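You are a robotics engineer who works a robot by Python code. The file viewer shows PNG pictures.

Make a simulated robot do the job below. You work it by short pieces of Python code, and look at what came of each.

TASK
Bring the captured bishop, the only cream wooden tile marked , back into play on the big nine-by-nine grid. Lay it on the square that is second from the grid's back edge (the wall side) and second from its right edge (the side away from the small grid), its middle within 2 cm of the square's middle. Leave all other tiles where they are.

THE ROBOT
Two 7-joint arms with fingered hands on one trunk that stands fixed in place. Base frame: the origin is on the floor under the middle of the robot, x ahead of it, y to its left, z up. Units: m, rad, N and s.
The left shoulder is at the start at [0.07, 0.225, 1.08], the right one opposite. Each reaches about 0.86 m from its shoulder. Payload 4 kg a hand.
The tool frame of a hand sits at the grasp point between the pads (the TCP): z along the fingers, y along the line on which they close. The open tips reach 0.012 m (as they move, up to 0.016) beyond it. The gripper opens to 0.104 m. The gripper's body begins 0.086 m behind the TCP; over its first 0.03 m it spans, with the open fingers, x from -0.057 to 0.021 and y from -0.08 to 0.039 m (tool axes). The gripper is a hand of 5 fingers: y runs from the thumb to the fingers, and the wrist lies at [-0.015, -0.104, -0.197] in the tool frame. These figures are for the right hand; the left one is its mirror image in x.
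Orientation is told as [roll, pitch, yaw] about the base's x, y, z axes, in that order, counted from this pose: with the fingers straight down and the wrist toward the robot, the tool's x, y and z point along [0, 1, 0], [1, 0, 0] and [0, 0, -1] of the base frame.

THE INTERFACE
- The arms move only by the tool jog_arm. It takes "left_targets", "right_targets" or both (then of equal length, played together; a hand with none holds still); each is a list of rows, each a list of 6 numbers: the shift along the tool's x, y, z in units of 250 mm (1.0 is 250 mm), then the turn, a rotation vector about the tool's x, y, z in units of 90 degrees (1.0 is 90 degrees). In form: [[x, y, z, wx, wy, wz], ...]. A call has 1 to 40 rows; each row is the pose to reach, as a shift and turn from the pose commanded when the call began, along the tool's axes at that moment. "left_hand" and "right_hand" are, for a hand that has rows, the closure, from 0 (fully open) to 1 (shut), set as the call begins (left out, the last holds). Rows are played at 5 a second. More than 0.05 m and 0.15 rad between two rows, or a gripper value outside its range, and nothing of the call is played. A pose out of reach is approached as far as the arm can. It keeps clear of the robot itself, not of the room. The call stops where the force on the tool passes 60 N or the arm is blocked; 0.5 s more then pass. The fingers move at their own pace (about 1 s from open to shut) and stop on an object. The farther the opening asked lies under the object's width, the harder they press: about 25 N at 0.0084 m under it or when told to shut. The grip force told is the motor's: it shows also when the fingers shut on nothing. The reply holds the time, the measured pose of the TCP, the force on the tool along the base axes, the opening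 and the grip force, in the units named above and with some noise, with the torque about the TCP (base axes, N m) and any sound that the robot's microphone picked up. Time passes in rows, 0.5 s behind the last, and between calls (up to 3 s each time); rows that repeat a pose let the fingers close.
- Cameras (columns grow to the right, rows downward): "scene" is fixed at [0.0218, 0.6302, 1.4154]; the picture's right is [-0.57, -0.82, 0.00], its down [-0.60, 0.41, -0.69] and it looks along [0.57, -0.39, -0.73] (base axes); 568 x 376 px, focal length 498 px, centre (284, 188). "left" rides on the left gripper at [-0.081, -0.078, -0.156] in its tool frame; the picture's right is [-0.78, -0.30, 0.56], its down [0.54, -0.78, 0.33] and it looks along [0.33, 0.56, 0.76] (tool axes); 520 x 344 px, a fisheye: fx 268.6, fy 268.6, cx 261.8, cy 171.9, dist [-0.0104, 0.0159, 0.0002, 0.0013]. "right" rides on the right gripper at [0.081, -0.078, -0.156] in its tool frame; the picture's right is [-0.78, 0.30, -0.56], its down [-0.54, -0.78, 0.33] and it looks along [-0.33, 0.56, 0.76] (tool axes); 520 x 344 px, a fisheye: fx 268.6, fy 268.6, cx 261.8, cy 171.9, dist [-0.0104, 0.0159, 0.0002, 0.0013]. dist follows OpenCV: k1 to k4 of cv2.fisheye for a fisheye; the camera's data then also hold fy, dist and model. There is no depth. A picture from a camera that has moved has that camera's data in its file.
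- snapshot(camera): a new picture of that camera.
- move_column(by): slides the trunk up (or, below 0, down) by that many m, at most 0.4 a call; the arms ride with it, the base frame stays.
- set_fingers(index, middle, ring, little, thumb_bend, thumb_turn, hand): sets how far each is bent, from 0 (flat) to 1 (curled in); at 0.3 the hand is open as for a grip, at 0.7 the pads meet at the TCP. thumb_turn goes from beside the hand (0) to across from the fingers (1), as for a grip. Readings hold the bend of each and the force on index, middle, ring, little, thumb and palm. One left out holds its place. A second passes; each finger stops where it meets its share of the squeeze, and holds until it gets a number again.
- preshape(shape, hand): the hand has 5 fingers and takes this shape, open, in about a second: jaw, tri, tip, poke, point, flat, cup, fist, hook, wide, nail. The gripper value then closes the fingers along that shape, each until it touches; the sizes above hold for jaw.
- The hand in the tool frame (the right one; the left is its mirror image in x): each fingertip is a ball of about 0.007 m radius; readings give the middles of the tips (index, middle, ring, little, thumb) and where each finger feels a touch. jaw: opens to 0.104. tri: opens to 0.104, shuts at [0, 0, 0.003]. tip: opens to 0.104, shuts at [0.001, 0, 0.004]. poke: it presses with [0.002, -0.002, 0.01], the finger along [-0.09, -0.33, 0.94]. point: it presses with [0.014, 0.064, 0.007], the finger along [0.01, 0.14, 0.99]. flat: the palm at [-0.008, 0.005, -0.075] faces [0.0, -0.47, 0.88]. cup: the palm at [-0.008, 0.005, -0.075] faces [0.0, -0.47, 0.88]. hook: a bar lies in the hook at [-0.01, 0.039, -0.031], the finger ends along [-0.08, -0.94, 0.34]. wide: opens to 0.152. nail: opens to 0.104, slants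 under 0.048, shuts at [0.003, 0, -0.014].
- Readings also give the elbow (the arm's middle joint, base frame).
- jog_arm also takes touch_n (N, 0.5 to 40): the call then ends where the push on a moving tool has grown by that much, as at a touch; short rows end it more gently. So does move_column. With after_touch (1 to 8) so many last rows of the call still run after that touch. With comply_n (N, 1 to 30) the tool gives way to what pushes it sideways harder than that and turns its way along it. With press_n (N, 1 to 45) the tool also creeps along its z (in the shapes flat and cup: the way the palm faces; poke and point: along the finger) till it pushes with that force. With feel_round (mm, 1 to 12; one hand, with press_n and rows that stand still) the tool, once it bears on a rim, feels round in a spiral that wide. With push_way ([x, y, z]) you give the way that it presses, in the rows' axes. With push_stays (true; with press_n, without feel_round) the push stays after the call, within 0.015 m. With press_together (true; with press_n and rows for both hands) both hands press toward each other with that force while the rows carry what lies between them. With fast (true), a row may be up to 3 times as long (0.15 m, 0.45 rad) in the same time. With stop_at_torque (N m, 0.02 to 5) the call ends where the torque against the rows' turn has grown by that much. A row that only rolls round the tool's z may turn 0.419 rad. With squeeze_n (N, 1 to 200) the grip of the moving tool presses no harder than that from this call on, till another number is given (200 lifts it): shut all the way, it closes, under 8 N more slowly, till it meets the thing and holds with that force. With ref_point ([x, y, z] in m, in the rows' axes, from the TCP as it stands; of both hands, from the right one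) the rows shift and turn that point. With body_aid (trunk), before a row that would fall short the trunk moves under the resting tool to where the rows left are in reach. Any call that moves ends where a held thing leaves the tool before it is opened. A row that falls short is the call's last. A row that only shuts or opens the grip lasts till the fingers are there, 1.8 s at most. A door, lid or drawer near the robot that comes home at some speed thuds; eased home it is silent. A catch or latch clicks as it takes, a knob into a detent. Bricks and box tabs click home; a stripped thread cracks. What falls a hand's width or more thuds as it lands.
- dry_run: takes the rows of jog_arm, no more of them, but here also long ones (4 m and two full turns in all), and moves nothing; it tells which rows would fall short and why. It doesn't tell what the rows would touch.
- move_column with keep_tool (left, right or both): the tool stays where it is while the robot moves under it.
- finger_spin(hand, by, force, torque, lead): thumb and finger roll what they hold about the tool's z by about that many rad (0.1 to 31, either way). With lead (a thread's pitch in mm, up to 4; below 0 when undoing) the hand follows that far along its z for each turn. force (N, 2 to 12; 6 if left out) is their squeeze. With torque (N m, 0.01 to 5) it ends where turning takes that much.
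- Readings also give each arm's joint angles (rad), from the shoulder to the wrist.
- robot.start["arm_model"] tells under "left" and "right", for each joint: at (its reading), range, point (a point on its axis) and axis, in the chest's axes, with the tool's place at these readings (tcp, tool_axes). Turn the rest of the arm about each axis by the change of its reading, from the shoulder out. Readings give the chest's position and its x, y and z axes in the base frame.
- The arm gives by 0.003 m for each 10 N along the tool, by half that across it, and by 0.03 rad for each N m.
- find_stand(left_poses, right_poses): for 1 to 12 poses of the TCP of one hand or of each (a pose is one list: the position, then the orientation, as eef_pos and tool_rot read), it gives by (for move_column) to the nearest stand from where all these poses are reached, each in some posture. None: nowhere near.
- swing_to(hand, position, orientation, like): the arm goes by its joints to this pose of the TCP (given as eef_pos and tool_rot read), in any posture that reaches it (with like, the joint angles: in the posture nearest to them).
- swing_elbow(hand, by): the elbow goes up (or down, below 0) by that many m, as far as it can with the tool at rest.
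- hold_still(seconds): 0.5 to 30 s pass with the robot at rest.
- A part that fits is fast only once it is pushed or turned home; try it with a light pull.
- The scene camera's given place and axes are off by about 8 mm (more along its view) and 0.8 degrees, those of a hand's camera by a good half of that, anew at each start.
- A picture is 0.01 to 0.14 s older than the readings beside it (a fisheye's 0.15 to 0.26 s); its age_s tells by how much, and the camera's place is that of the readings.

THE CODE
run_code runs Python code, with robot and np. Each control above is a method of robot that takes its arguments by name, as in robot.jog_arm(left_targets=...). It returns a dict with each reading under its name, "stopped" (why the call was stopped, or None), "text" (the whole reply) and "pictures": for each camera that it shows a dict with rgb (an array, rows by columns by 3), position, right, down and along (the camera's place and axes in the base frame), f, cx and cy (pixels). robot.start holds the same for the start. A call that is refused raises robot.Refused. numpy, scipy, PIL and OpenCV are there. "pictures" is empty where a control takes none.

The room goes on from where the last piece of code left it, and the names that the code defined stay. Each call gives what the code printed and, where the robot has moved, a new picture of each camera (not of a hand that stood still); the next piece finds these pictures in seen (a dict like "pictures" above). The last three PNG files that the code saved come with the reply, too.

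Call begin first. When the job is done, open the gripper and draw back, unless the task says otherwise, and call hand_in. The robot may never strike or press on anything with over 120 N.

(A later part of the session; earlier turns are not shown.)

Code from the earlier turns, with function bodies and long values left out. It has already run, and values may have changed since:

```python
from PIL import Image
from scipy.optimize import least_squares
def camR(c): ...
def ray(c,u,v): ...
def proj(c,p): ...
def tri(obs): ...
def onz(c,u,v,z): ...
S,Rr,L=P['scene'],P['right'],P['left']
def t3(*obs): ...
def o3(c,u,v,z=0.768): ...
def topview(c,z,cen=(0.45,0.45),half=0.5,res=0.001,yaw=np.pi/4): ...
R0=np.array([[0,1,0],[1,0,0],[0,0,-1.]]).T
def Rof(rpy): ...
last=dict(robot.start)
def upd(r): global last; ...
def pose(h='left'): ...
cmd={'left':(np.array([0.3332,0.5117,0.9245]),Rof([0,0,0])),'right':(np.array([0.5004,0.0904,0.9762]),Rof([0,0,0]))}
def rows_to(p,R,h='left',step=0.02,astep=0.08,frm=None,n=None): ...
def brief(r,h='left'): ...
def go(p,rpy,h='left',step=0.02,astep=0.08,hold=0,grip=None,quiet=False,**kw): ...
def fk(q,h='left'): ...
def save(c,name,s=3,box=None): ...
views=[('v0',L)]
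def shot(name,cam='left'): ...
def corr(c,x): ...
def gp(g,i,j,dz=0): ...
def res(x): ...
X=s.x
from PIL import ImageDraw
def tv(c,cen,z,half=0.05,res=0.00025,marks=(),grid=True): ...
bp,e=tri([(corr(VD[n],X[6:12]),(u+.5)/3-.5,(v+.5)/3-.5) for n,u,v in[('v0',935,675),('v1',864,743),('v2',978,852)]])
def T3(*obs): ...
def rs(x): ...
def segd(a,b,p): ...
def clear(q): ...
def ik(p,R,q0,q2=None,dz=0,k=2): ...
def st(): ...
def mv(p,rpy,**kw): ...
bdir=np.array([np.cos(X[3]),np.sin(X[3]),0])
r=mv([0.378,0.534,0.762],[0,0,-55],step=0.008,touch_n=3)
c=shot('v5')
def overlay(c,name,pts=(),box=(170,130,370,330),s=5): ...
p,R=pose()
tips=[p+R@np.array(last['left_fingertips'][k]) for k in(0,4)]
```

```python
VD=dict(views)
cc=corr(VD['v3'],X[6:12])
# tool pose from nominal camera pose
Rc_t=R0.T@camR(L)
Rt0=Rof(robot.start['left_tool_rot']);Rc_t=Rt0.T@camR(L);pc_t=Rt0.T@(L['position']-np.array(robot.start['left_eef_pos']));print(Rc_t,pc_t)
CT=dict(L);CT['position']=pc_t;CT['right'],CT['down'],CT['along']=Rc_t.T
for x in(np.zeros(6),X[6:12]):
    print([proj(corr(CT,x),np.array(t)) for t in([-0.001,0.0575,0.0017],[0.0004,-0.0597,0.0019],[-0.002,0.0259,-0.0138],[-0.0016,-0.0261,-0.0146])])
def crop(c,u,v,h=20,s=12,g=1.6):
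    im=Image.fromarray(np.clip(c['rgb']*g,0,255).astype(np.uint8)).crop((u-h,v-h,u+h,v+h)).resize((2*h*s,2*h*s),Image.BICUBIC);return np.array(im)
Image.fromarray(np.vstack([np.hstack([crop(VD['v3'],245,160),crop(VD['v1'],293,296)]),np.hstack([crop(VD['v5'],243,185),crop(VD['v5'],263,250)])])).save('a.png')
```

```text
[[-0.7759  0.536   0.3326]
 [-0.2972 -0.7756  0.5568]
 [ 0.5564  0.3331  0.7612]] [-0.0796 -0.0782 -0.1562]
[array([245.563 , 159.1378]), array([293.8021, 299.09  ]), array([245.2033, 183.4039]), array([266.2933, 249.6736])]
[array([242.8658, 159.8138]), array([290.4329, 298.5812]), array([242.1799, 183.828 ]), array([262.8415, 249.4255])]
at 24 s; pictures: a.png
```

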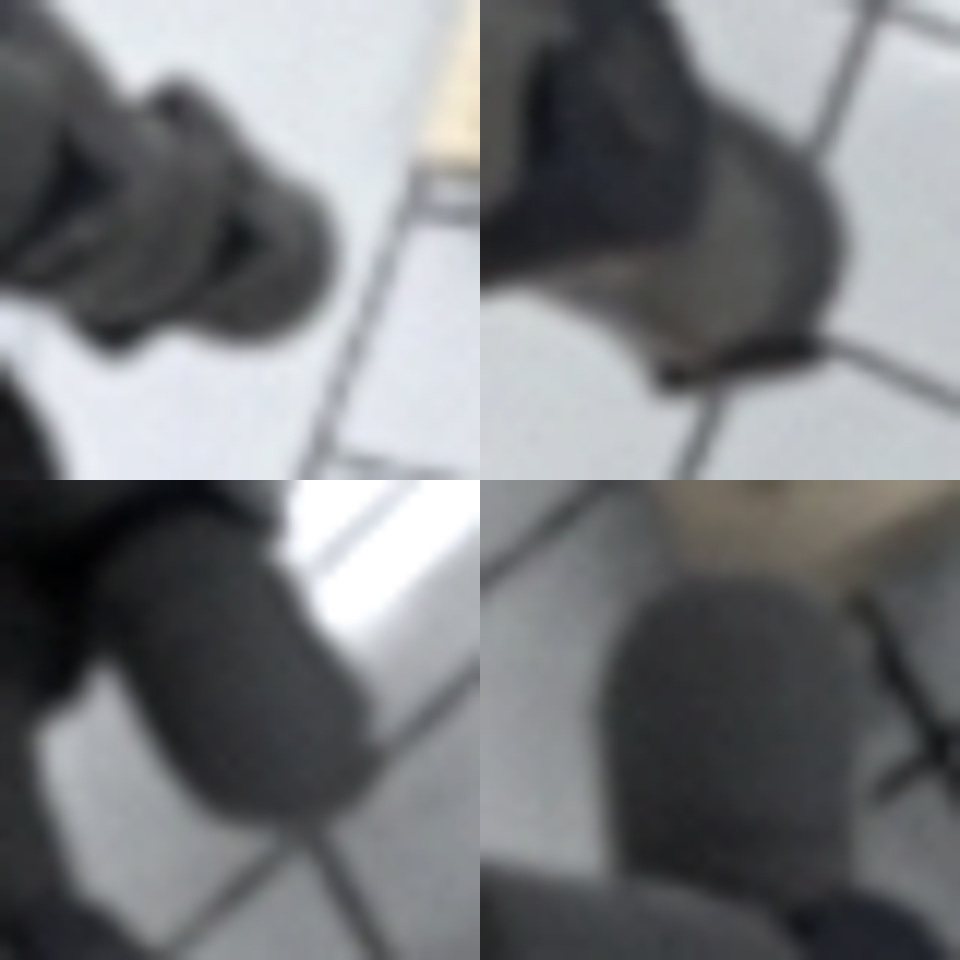

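```python
r=mv([0.378,0.5325,0.750],[0,0,-55],step=0.004,touch_n=2);st()
if not r['stopped']:
    r=mv([0.378,0.5325,0.728],[0,0,-55],step=0.001,touch_n=2);st()
print(r['text'])
c=shot('v6');overlay(c,'a.png',[bp])
```

```text
t 25.1 stopped None eef_pos=[0.3789, 0.53, 0.7488] tool_rot=[0.002, -0.003, -0.958] ft_force=[0.3, 0.2, -0.2] opening=0.0369 grip_force=0.2 finger forces=[0.0, 0.0, 0.0, 0.0, 0.0, 0.0] elbow=[0.1168, 0.4039, 0.9976]
q [ 0.112  0.534  0.642  1.037  0.986 -1.593 -1.768] clear 0.095 chest [-0.0002, 0.0003, 1.2702] tips [-0.002, 0.0259, -0.0138] [-0.0016, -0.0261, -0.0146]
t 27.5 stopped stopped in row 10 (left hand): the force on the tool changed by as much as was asked; the commanded pose now lies on the row's line, as far along as the tool got eef_pos=[0.3783, 0.5303, 0.744] tool_rot=[0.002, -0.005, -0.958] ft_force=[1.0, -0.6, 2.5] opening=0.0365 grip_force=0.2 finger forces=[2.2, 0.0, 0.0, 0.0, 0.1, 0.1] elbow=[0.119, 0.4038, 0.9965]
q [ 0.122  0.536  0.635  1.005  0.984 -1.578 -1.785] clear 0.096 chest [-0.0004, 0.0, 1.2702] tips [-0.0021, 0.0241, -0.0136] [-0.0016, -0.0261, -0.0146]
time: 27.5
left_eef_pos: [0.3783, 0.5303, 0.744]
left_tool_rot: [0.002, -0.005, -0.958]
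left_ft_force: [1.0, -0.6, 2.5]
left_moment: [-0.03, 0.02, 0.0]
left_opening: 0.0365
left_grip_force: 0.2
left_shape: nail
left_bend: [0.67, 0.93, 0.95, 0.96, 0.46, 1.0]
left_finger forces: [2.2, 0.0, 0.0, 0.0, 0.1, 0.1]
left_fingertips: [[-0.0021, 0.0241, -0.0136], [0.009, -0.0039, -0.0468], [0.0256, -0.0072, -0.0546], [0.036, -0.0085, -0.062], [-0.0016, -0.0261, -0.0146]]
left_touch: [[-0.0045, 0.0208, -0.006], -, -, -, -]
left_joint angles: [0.122, 0.536, 0.635, 1.005, 0.984, -1.578, -1.785]
left_elbow: [0.119, 0.4038, 0.9965]
right_eef_pos: [0.4994, 0.0906, 1.1647]
right_tool_rot: [-0.001, 0.0, -0.002]
right_ft_force: [0.2, -0.5, -0.2]
right_moment: [-0.03, -0.02, 0.02]
right_opening: 0.1035
right_grip_force: 0.0
right_shape: jaw
right_bend: [0.3, 0.3, 0.3, 0.3, 0.3, 0.97]
right_finger forces: [0.0, 0.0, 0.0, 0.0, 0.0, 0.0]
right_fingertips: [[0.0058, 0.0583, 0.0035], [-0.0111, 0.0586, 0.0033], [-0.0281, 0.0581, -0.0003], [-0.0436, 0.0564, -0.0193], [-0.0003, -0.0589, 0.0018]]
right_joint angles: [1.909, 0.089, -1.634, 1.7, -1.885, 1.524, -1.513]
right_elbow: [0.3796, -0.2335, 1.3777]
left joints allow a turn about the tool's z of: [1.571, -1.92]
trunk travel left (down, up): [-0.765, 0.175]
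chest position: [-0.0004, 0.0, 1.2702]
chest axes: [[1.0, 0.0, 0.0], [0.0, 1.0, 0.0001], [0.0, -0.0001, 1.0]]
stopped in row 10 (left hand): the force on the tool changed by as much as was asked; the commanded pose now lies on the row's line, as far along as the tool got
at 28 s; pictures: scene, left, a.png
```

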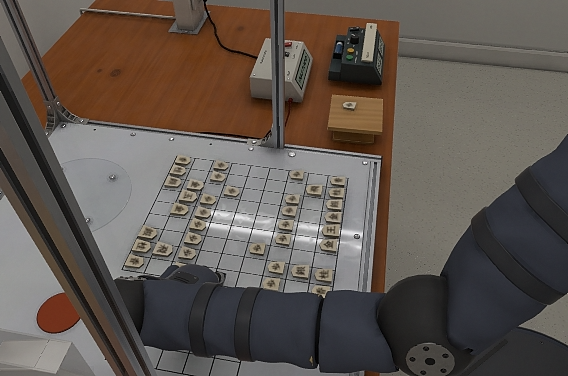

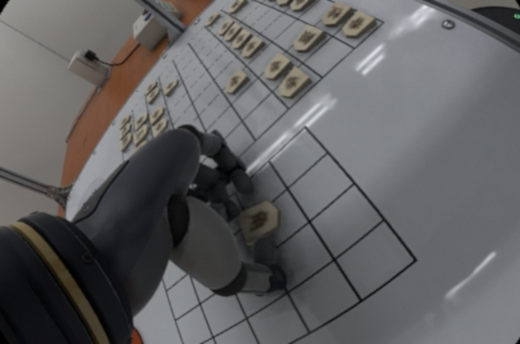

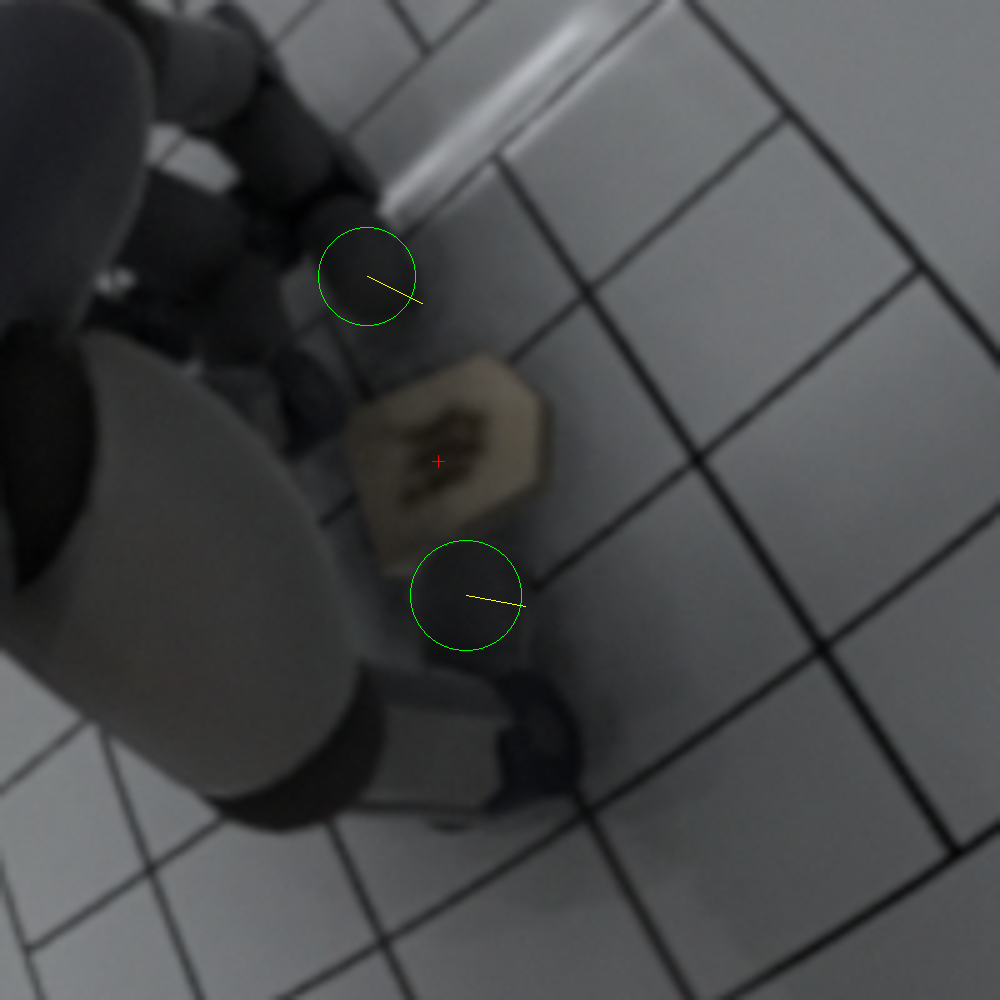

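```python
def settle(s=0.6):
    return upd(robot.hold_still(seconds=s))
def shot(name,cam='left'):
    settle()
    r=robot.snapshot(camera=cam);c=r['pictures'][cam]
    if cam=='left':views.append((name,c));VD[name]=c
    return c
VD=dict(views)
tipobs=[([-0.001,0.0575,0.0017],(245.3,161.3)),([0.0004,-0.0597,0.0019],(293.3,295.5)),([-0.002,0.0259,-0.0138],(245.4,185.3)),([-0.0016,-0.0261,-0.0146],(263.2,247.4))]
CT['position']=np.array([-0.081,-0.078,-0.156])
pcs=[]
def res2(x):
    a=res(x)[:-6]
    b=np.concatenate([proj(corr(CT,x[6:12]),np.array(t))-o for t,o in tipobs])
    return np.r_[a,b*0.5,(x[2]-0.750)/0.0005*0.5,x[6:9]/0.006*0.5,x[9:12]/0.008*0.5]
s=least_squares(res2,X,x_scale=0.01);Xold=X.copy();X=s.x
print(X,np.degrees(X[3]),np.std(s.fun[:-15]),np.round(s.fun[-15:],1))
TG=gp(X[:6],1.5,1.5);print('target',TG)
bp,e=T3(('v0',935,675),('v1',864,743),('v2',978,852));print(bp,e)
print('gold',T3(('v1',872,172),('v2',1268,165),('v3',894,450),('v4',886,704)))
c=shot('v7');brief(last);p,R=pose();print('cam in tool',R.T@(c['position']-p))
overlay(c,'a.png',[bp])
tips=[p+R@np.array(last['left_fingertips'][k]) for k in(0,4)];print(tips)
Image.fromarray(tv(c,bp,bp[2],half=0.04,res=0.0001,marks=[bp]+tips)).save('b.png')
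```

```text
[ 0.7225  0.4091  0.7497  0.7832  0.0374  0.0299 -0.0004  0.0001 -0.0056
  0.0055 -0.001   0.0004] 44.87445588033797 0.4327000079918011 [ 0.1  0.3 -0.6  1.1 -0.2  0.2  1.1  1.2 -0.3 -0.   0.  -0.5  0.3 -0.1
  0. ]
target [0.6511 0.4014 0.7497]
[0.3755 0.5336 0.7561] [0.0008, 0.0004, 0.0005]
gold (array([0.6294, 0.4182, 0.7539]), [0.0008, 0.0009, 0.0005, 0.0004])
t 28.6 stopped None eef_pos=[0.3783, 0.5298, 0.7441] tool_rot=[0.002, -0.005, -0.958] ft_force=[-1.0, 0.7, 2.6] opening=0.0367 grip_force=0.0 finger forces=[3.1, 0.1, 0.0, 0.0, 0.0, 0.1] elbow=[0.1198, 0.404, 0.995]
cam in tool [-0.0806 -0.0774 -0.1544]
[array([0.3904, 0.5089, 0.7578]), array([0.3619, 0.5503, 0.7586])]
at 29 s; pictures: scene, a.png, b.png
```

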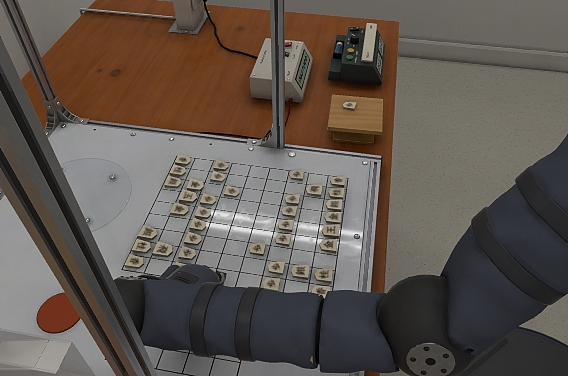

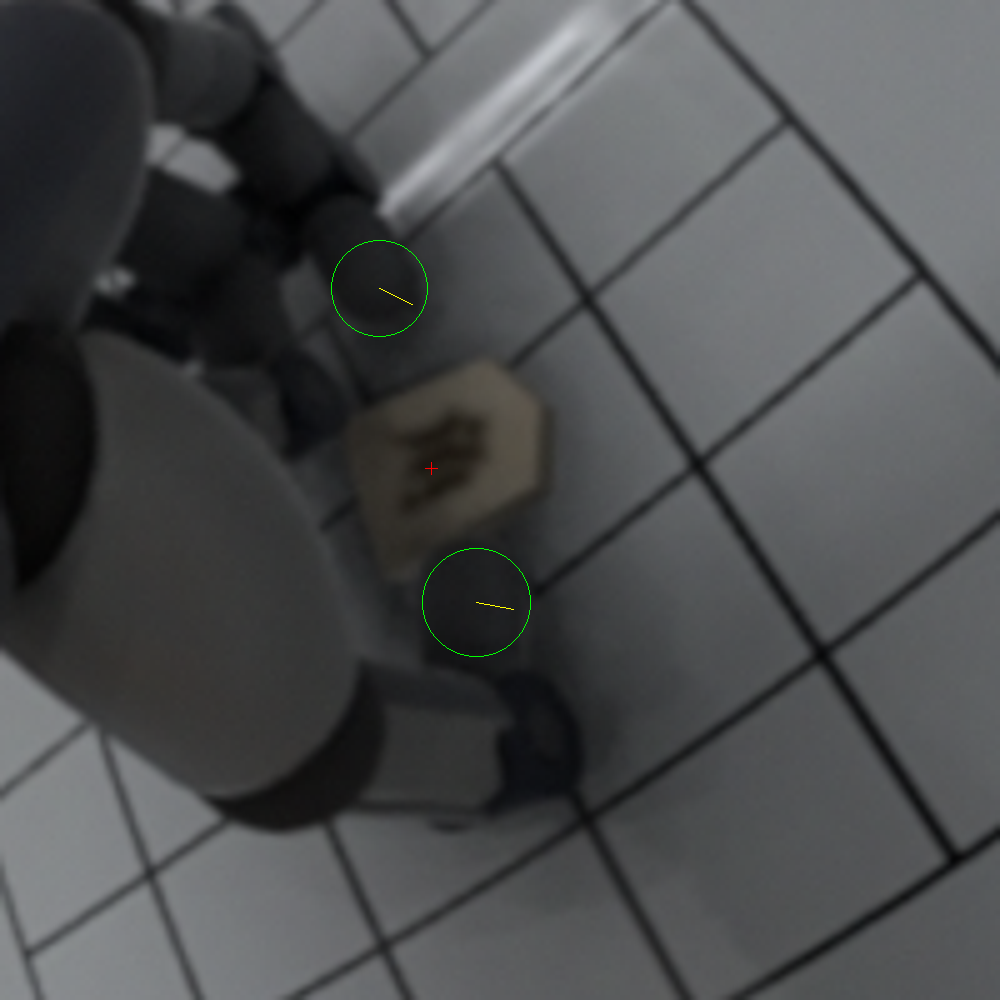

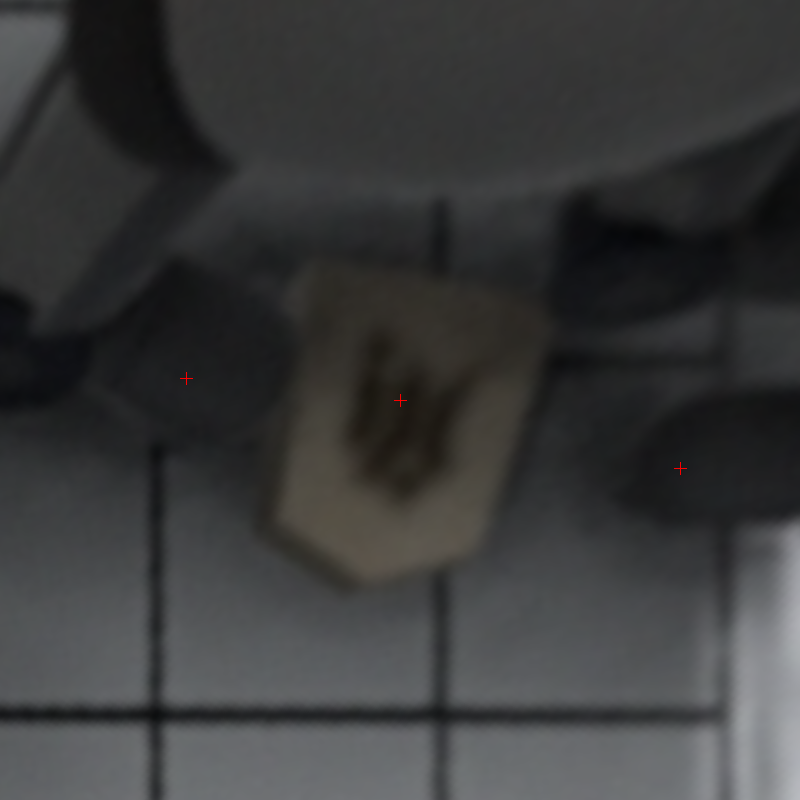

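```python
r=upd(robot.jog_arm(left_targets=[[0]*6]*8,left_hand=1.0,squeeze_n=5,press_n=3));brief(r);st();print(r.get('left_touch'))
c=shot('v8');brief(last);overlay(c,'a.png',[bp])
```

```text
t 31.6 stopped None eef_pos=[0.3788, 0.5299, 0.7436] tool_rot=[0.004, -0.003, -0.958] ft_force=[-0.3, 0.4, 3.1] opening=0.0188 grip_force=5.0 finger forces=[7.3, 0.0, 0.0, 0.0, 6.0, 0.0] elbow=[0.1198, 0.404, 0.995]
q [ 0.122  0.536  0.634  1.005  0.983 -1.576 -1.785] clear 0.096 chest [-0.0005, 0.0, 1.2702] tips [-0.0028, 0.0158, -0.0141] [-0.0023, -0.018, -0.015]
[[-0.0006, 0.0116, -0.0106], None, None, None, [-0.0014, -0.0115, -0.0113]]
t 32.2 stopped None eef_pos=[0.3788, 0.5299, 0.7436] tool_rot=[0.004, -0.003, -0.958] ft_force=[-0.5, 0.4, 3.4] opening=0.0188 grip_force=5.2 finger forces=[7.3, 0.0, 0.0, 0.0, 6.0, 0.0] elbow=[0.1198, 0.404, 0.995]
at 32 s; pictures: scene, left, a.png
```

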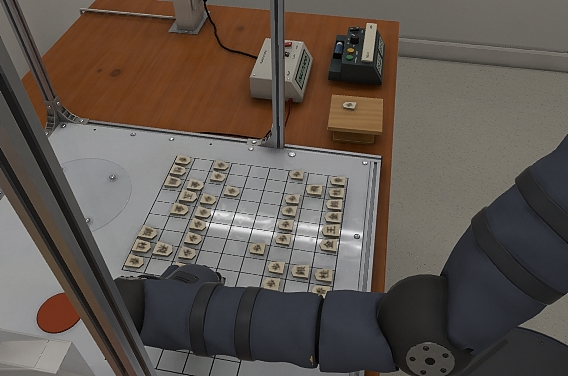

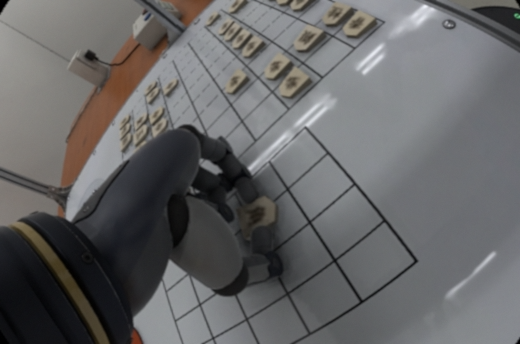

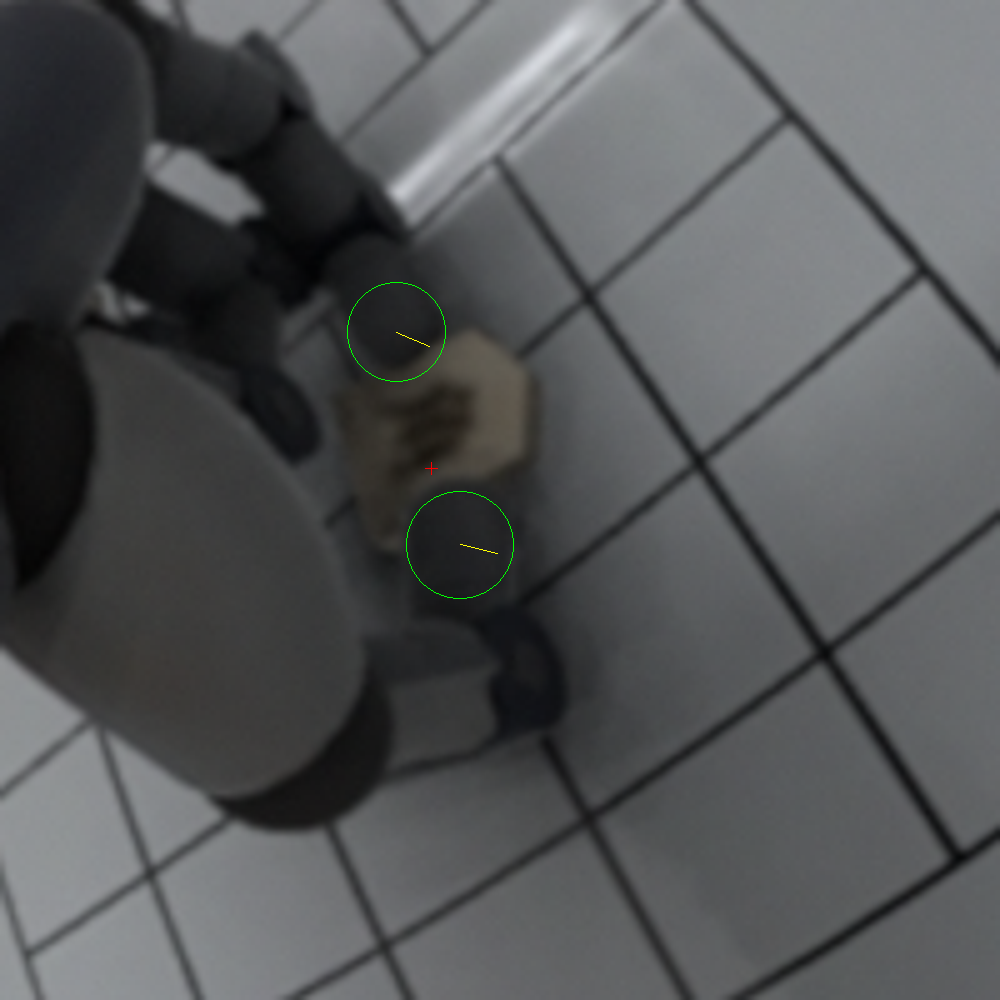

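```python
p8,R8=pose();c8=c
Image.fromarray(tv(c,bp,bp[2],half=0.04,res=0.0001,marks=[bp,p8])).save('b.png')
r=mv(p8+[0,0,0.012],np.degrees(last['left_tool_rot']),step=0.003);st();print(r.get('left_touch'))
c=shot('v9');brief(last);overlay(c,'a.png',[bp])
```

```text
t 33.7 stopped None eef_pos=[0.3774, 0.5301, 0.7532] tool_rot=[0.002, -0.003, -0.958] ft_force=[0.1, 0.2, 0.7] opening=0.0185 grip_force=5.4 finger forces=[4.7, 0.0, 0.0, 0.0, 4.6, 0.1] elbow=[0.1165, 0.4013, 0.9962]
q [ 0.105  0.534  0.642  1.054  0.99  -1.6   -1.756] clear 0.095 chest [-0.0003, 0.0002, 1.2702] tips [-0.0028, 0.0158, -0.0141] [-0.0023, -0.018, -0.015]
[[-0.0009, 0.0109, -0.0116], None, None, None, [-0.0011, -0.0121, -0.011]]
t 34.3 stopped None eef_pos=[0.3776, 0.5303, 0.7531] tool_rot=[0.002, -0.003, -0.958] ft_force=[-0.6, -0.9, 1.0] opening=0.0185 grip_force=5.0 finger forces=[4.7, 0.1, 0.0, 0.0, 4.6, 0.0] elbow=[0.1165, 0.4013, 0.9962]
at 34 s; pictures: scene, left, b.png, a.png
```

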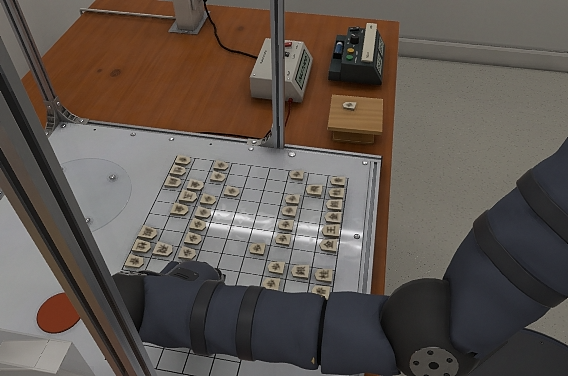

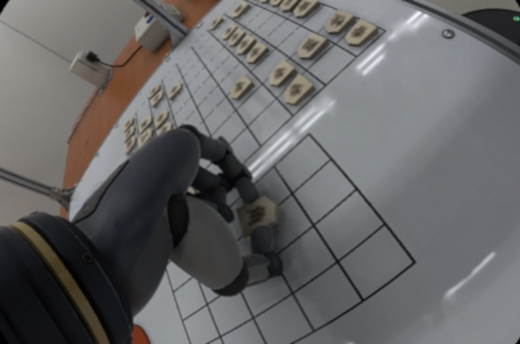

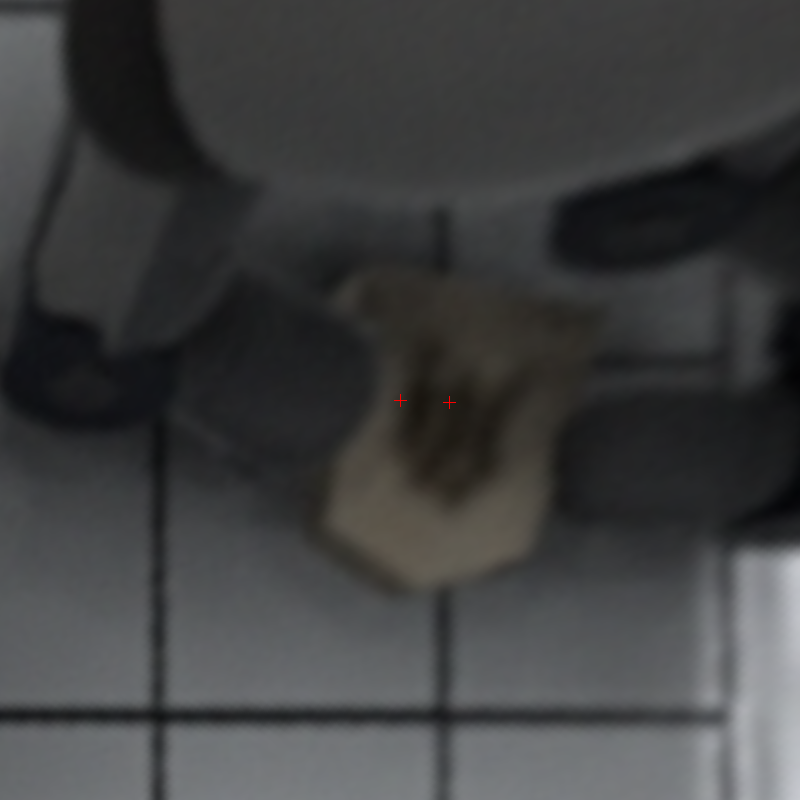

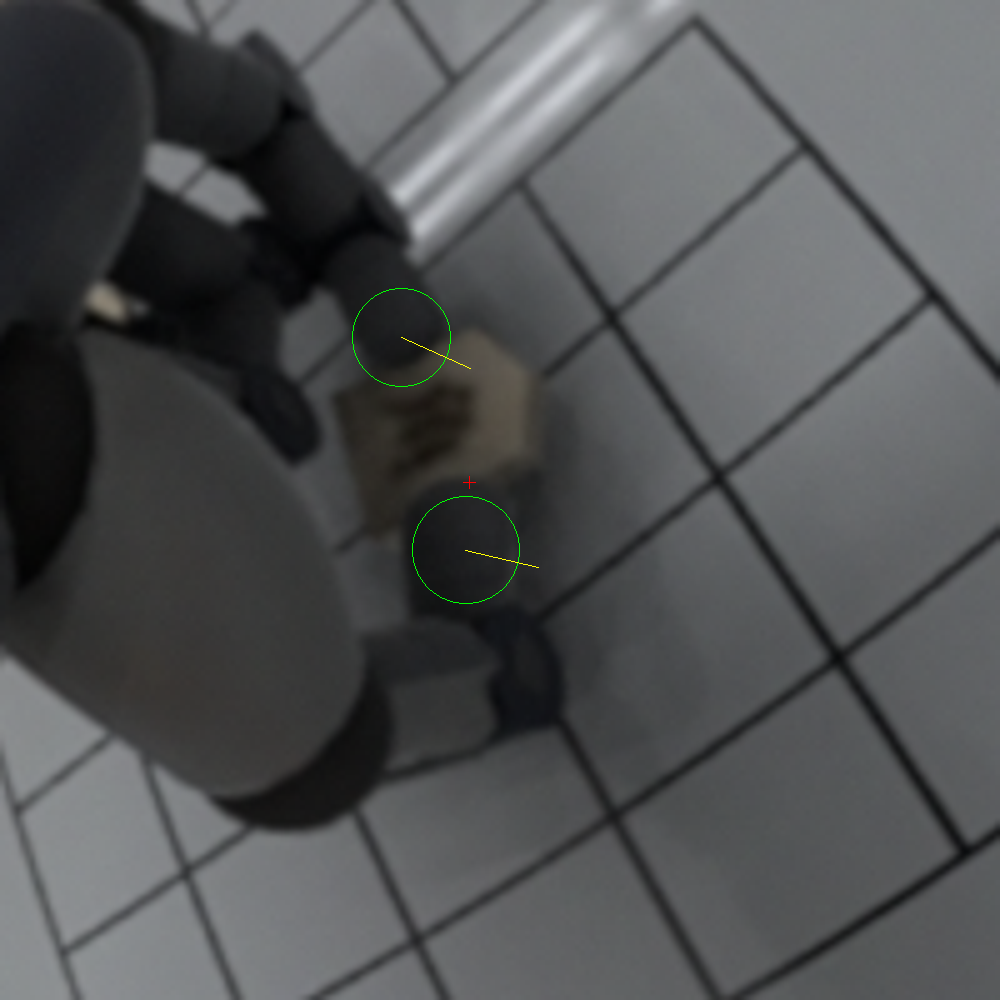

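```python
CTc=corr(CT,X[6:12])
for nm,(u,v),xs in [('thumb knuckle',(275,266),(-0.008,-0.010,-0.012)),('thumb knuckle low edge',(282.5,268),(-0.008,-0.010))]:
    o,d=ray(CTc,u,v)
    for x in xs: print(nm,o+d*(x-o[0])/d[0])
def G(i,j,z): 
    p=gp(X[:6],i,j);p[2]=z;return p
r=mv([0.380,0.528,0.775],[0,0,-55],step=0.008);st()
r=go(G(4.4,8,0.778),[0,0,-52],step=0.012);st()
r=go(G(4.4,5.5,0.778),[0,0,-45],step=0.012);st()
r=upd(robot.move_column(by=-0.14,keep_tool='left'));brief(r);st()
c=shot('v10');overlay(c,'a.png')
```

```text
thumb knuckle [-0.008  -0.0409 -0.0214]
thumb knuckle [-0.01   -0.0419 -0.0251]
thumb knuckle [-0.012  -0.043  -0.0289]
thumb knuckle low edge [-0.008  -0.0418 -0.013 ]
thumb knuckle low edge [-0.01   -0.0429 -0.017 ]
t 35.3 stopped None eef_pos=[0.3804, 0.5286, 0.7756] tool_rot=[-0.001, 0.004, -0.967] ft_force=[-0.5, -0.2, -0.4] opening=0.0185 grip_force=4.8 finger forces=[4.7, 0.1, 0.0, 0.0, 4.7, 0.0] elbow=[0.1108, 0.4049, 0.9951]
q [ 0.099  0.541  0.641  1.131  0.995 -1.649 -1.698] clear 0.098 chest [-0.0003, 0.0003, 1.2702] tips [-0.0028, 0.0158, -0.0141] [-0.0023, -0.018, -0.015]
t 37.6 stopped stopped in row 8 (left hand): the held thing left the tool; the commanded pose is now the measured one eef_pos=[0.4367, 0.4647, 0.7779] tool_rot=[-0.002, 0.002, -0.917] ft_force=[0.0, -0.8, 0.0] opening=0.0067 grip_force=0.0 finger forces=[0.1, 0.0, 0.0, 0.1, 0.0, 0.0] elbow=[0.1356, 0.3741, 0.9798]
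q [ 0.166  0.431  0.543  1.237  0.915 -1.583 -1.517] clear 0.17 chest [-0.0004, 0.0005, 1.2702] tips [-0.0033, 0.0084, -0.0131] [-0.0027, -0.0127, -0.0152]
t 39.5 stopped None eef_pos=[0.4898, 0.4099, 0.7778] tool_rot=[-0.003, 0.0, -0.781] ft_force=[0.7, 0.9, -0.5] opening=0.0001 grip_force=5.3 finger forces=[0.1, 0.0, 0.0, 0.1, 0.0, 0.1] elbow=[0.1601, 0.3366, 0.9739]
q [ 0.234  0.319  0.464  1.29   0.794 -1.473 -1.307] clear 0.236 chest [-0.0001, 0.0, 1.2702] tips [-0.0043, 0.0036, -0.0134] [-0.003, -0.007, -0.015]
t 42.2 stopped None eef_pos=[0.491, 0.4094, 0.7793] tool_rot=[-0.003, -0.001, -0.781] ft_force=[-0.9, -1.2, -0.6] opening=0.0001 grip_force=5.0 finger forces=[0.1, 0.0, 0.1, 0.1, 0.0, 0.0] elbow=[0.1807, 0.3546, 0.8478]
q [ 0.314  0.38   0.489  1.607  0.826 -1.798 -1.047] clear 0.235 chest [0.0009, -0.0009, 1.1305] tips [-0.0043, 0.0036, -0.0134] [-0.003, -0.007, -0.015]
at 43 s; pictures: scene, right, left, a.png
```

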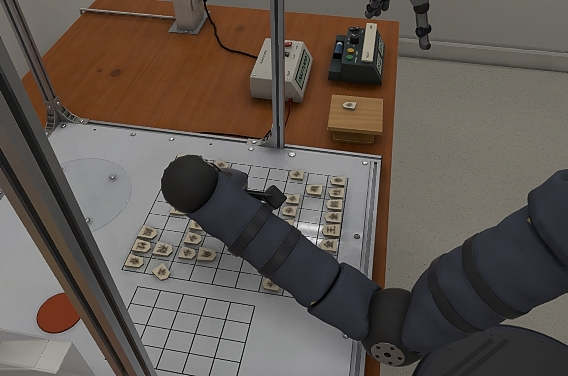

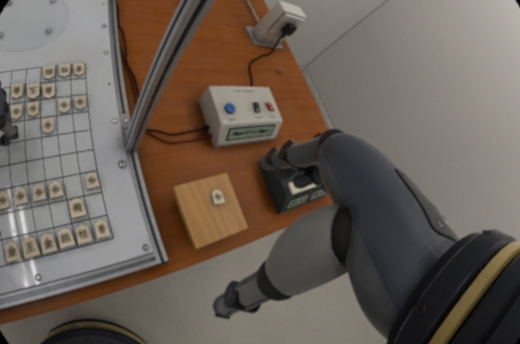

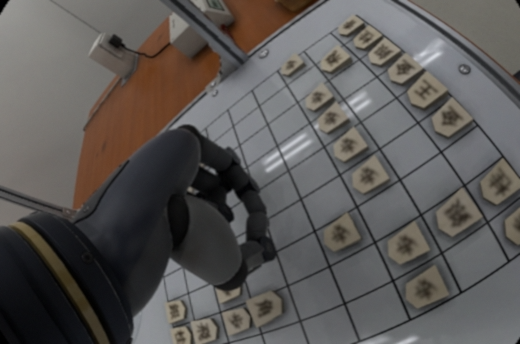

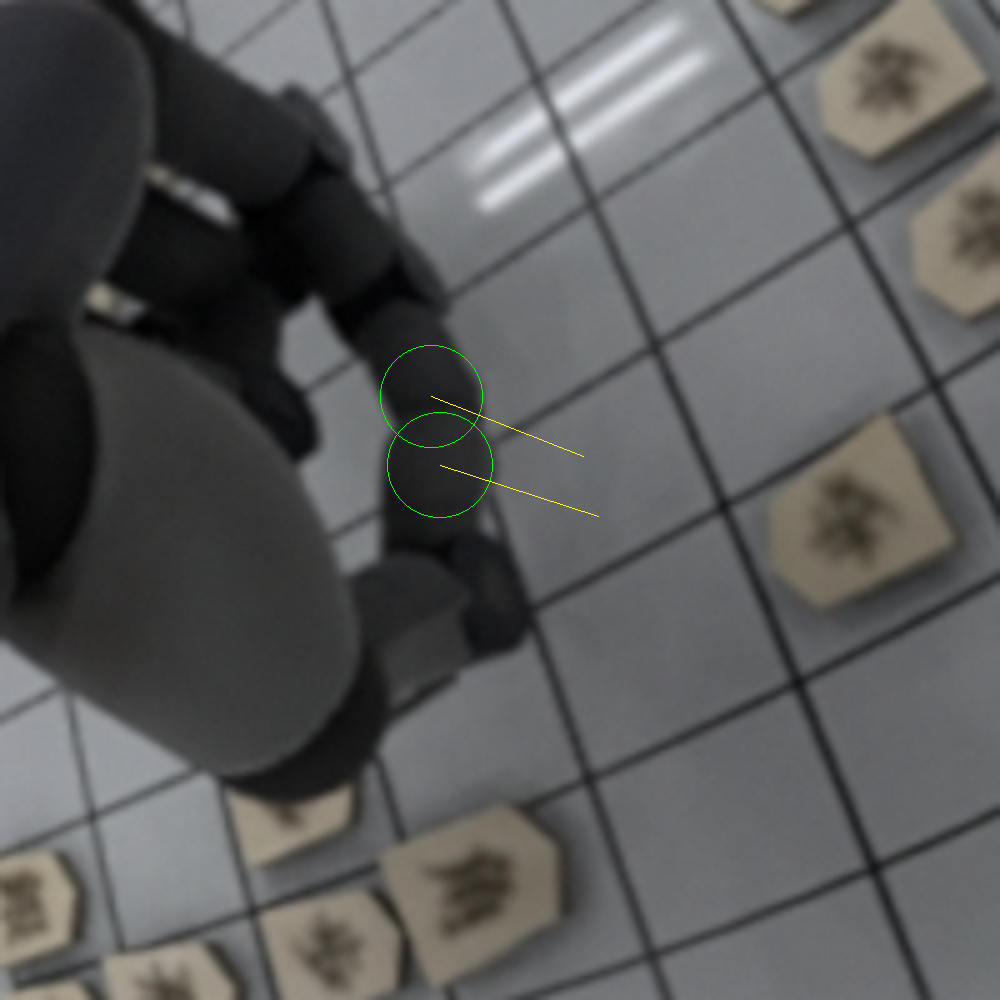

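```python
r=mv([0.49,0.43,0.83],[0,0,-35],step=0.015);st()
r=go([0.46,0.50,0.83],[0,0,10],step=0.02);st()
c=shot('w1');save(c,'a.png')
r=mv([0.47,0.55,0.81],[0,0,30],step=0.02);st()
c2=shot('w2');save(c2,'b.png')
cen=G(2.5,8,0.75)
mk=[gp(X[:6],i+.5,j+.5) for i in range(5) for j in range(5,9)]
Image.fromarray(np.vstack([np.hstack([tv(VD[n],cen,0.756,half=0.09,res=0.0003,marks=mk) for n in ns]) for ns in(('v1','v2'),('w1','w2'))])).save('top.png')
```

```text
t 44.1 stopped None eef_pos=[0.49, 0.4285, 0.8283] tool_rot=[0.002, 0.001, -0.615] ft_force=[-1.0, 0.0, 0.3] opening=0.0001 grip_force=5.1 finger forces=[0.1, 0.1, 0.0, 0.0, 0.0, 0.0] elbow=[0.1677, 0.3959, 0.8653]
q [ 0.295  0.517  0.442  1.703  0.913 -1.758 -0.778] clear 0.209 chest [0.0006, -0.0007, 1.1302] tips [-0.0043, 0.0036, -0.0134] [-0.003, -0.007, -0.015]
t 46.5 stopped None eef_pos=[0.4597, 0.4982, 0.8302] tool_rot=[-0.001, -0.005, 0.172] ft_force=[0.6, -0.6, -0.7] opening=0.0001 grip_force=5.4 finger forces=[0.0, 0.0, 0.0, 0.0, 0.1, 0.0] elbow=[0.1361, 0.3751, 0.844]
q [ 0.173  0.428  0.611  1.901  0.504 -1.648 -0.243] clear 0.199 chest [0.0008, -0.0009, 1.1301] tips [-0.0043, 0.0036, -0.0134] [-0.003, -0.007, -0.015]
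t 48.4 stopped None eef_pos=[0.4694, 0.5519, 0.8096] tool_rot=[0.002, 0.005, 0.524] ft_force=[0.4, 1.1, 0.7] opening=0.0001 grip_force=5.0 finger forces=[0.0, 0.1, 0.1, 0.0, 0.0, 0.0] elbow=[0.1561, 0.3658, 0.8424]
q [ 0.236  0.401  0.621  1.773  0.248 -1.552 -0.047] clear 0.198 chest [0.0002, 0.0004, 1.13] tips [-0.0043, 0.0036, -0.0134] [-0.003, -0.007, -0.015]
at 49 s; pictures: scene, left, a.png, b.png, top.png
```

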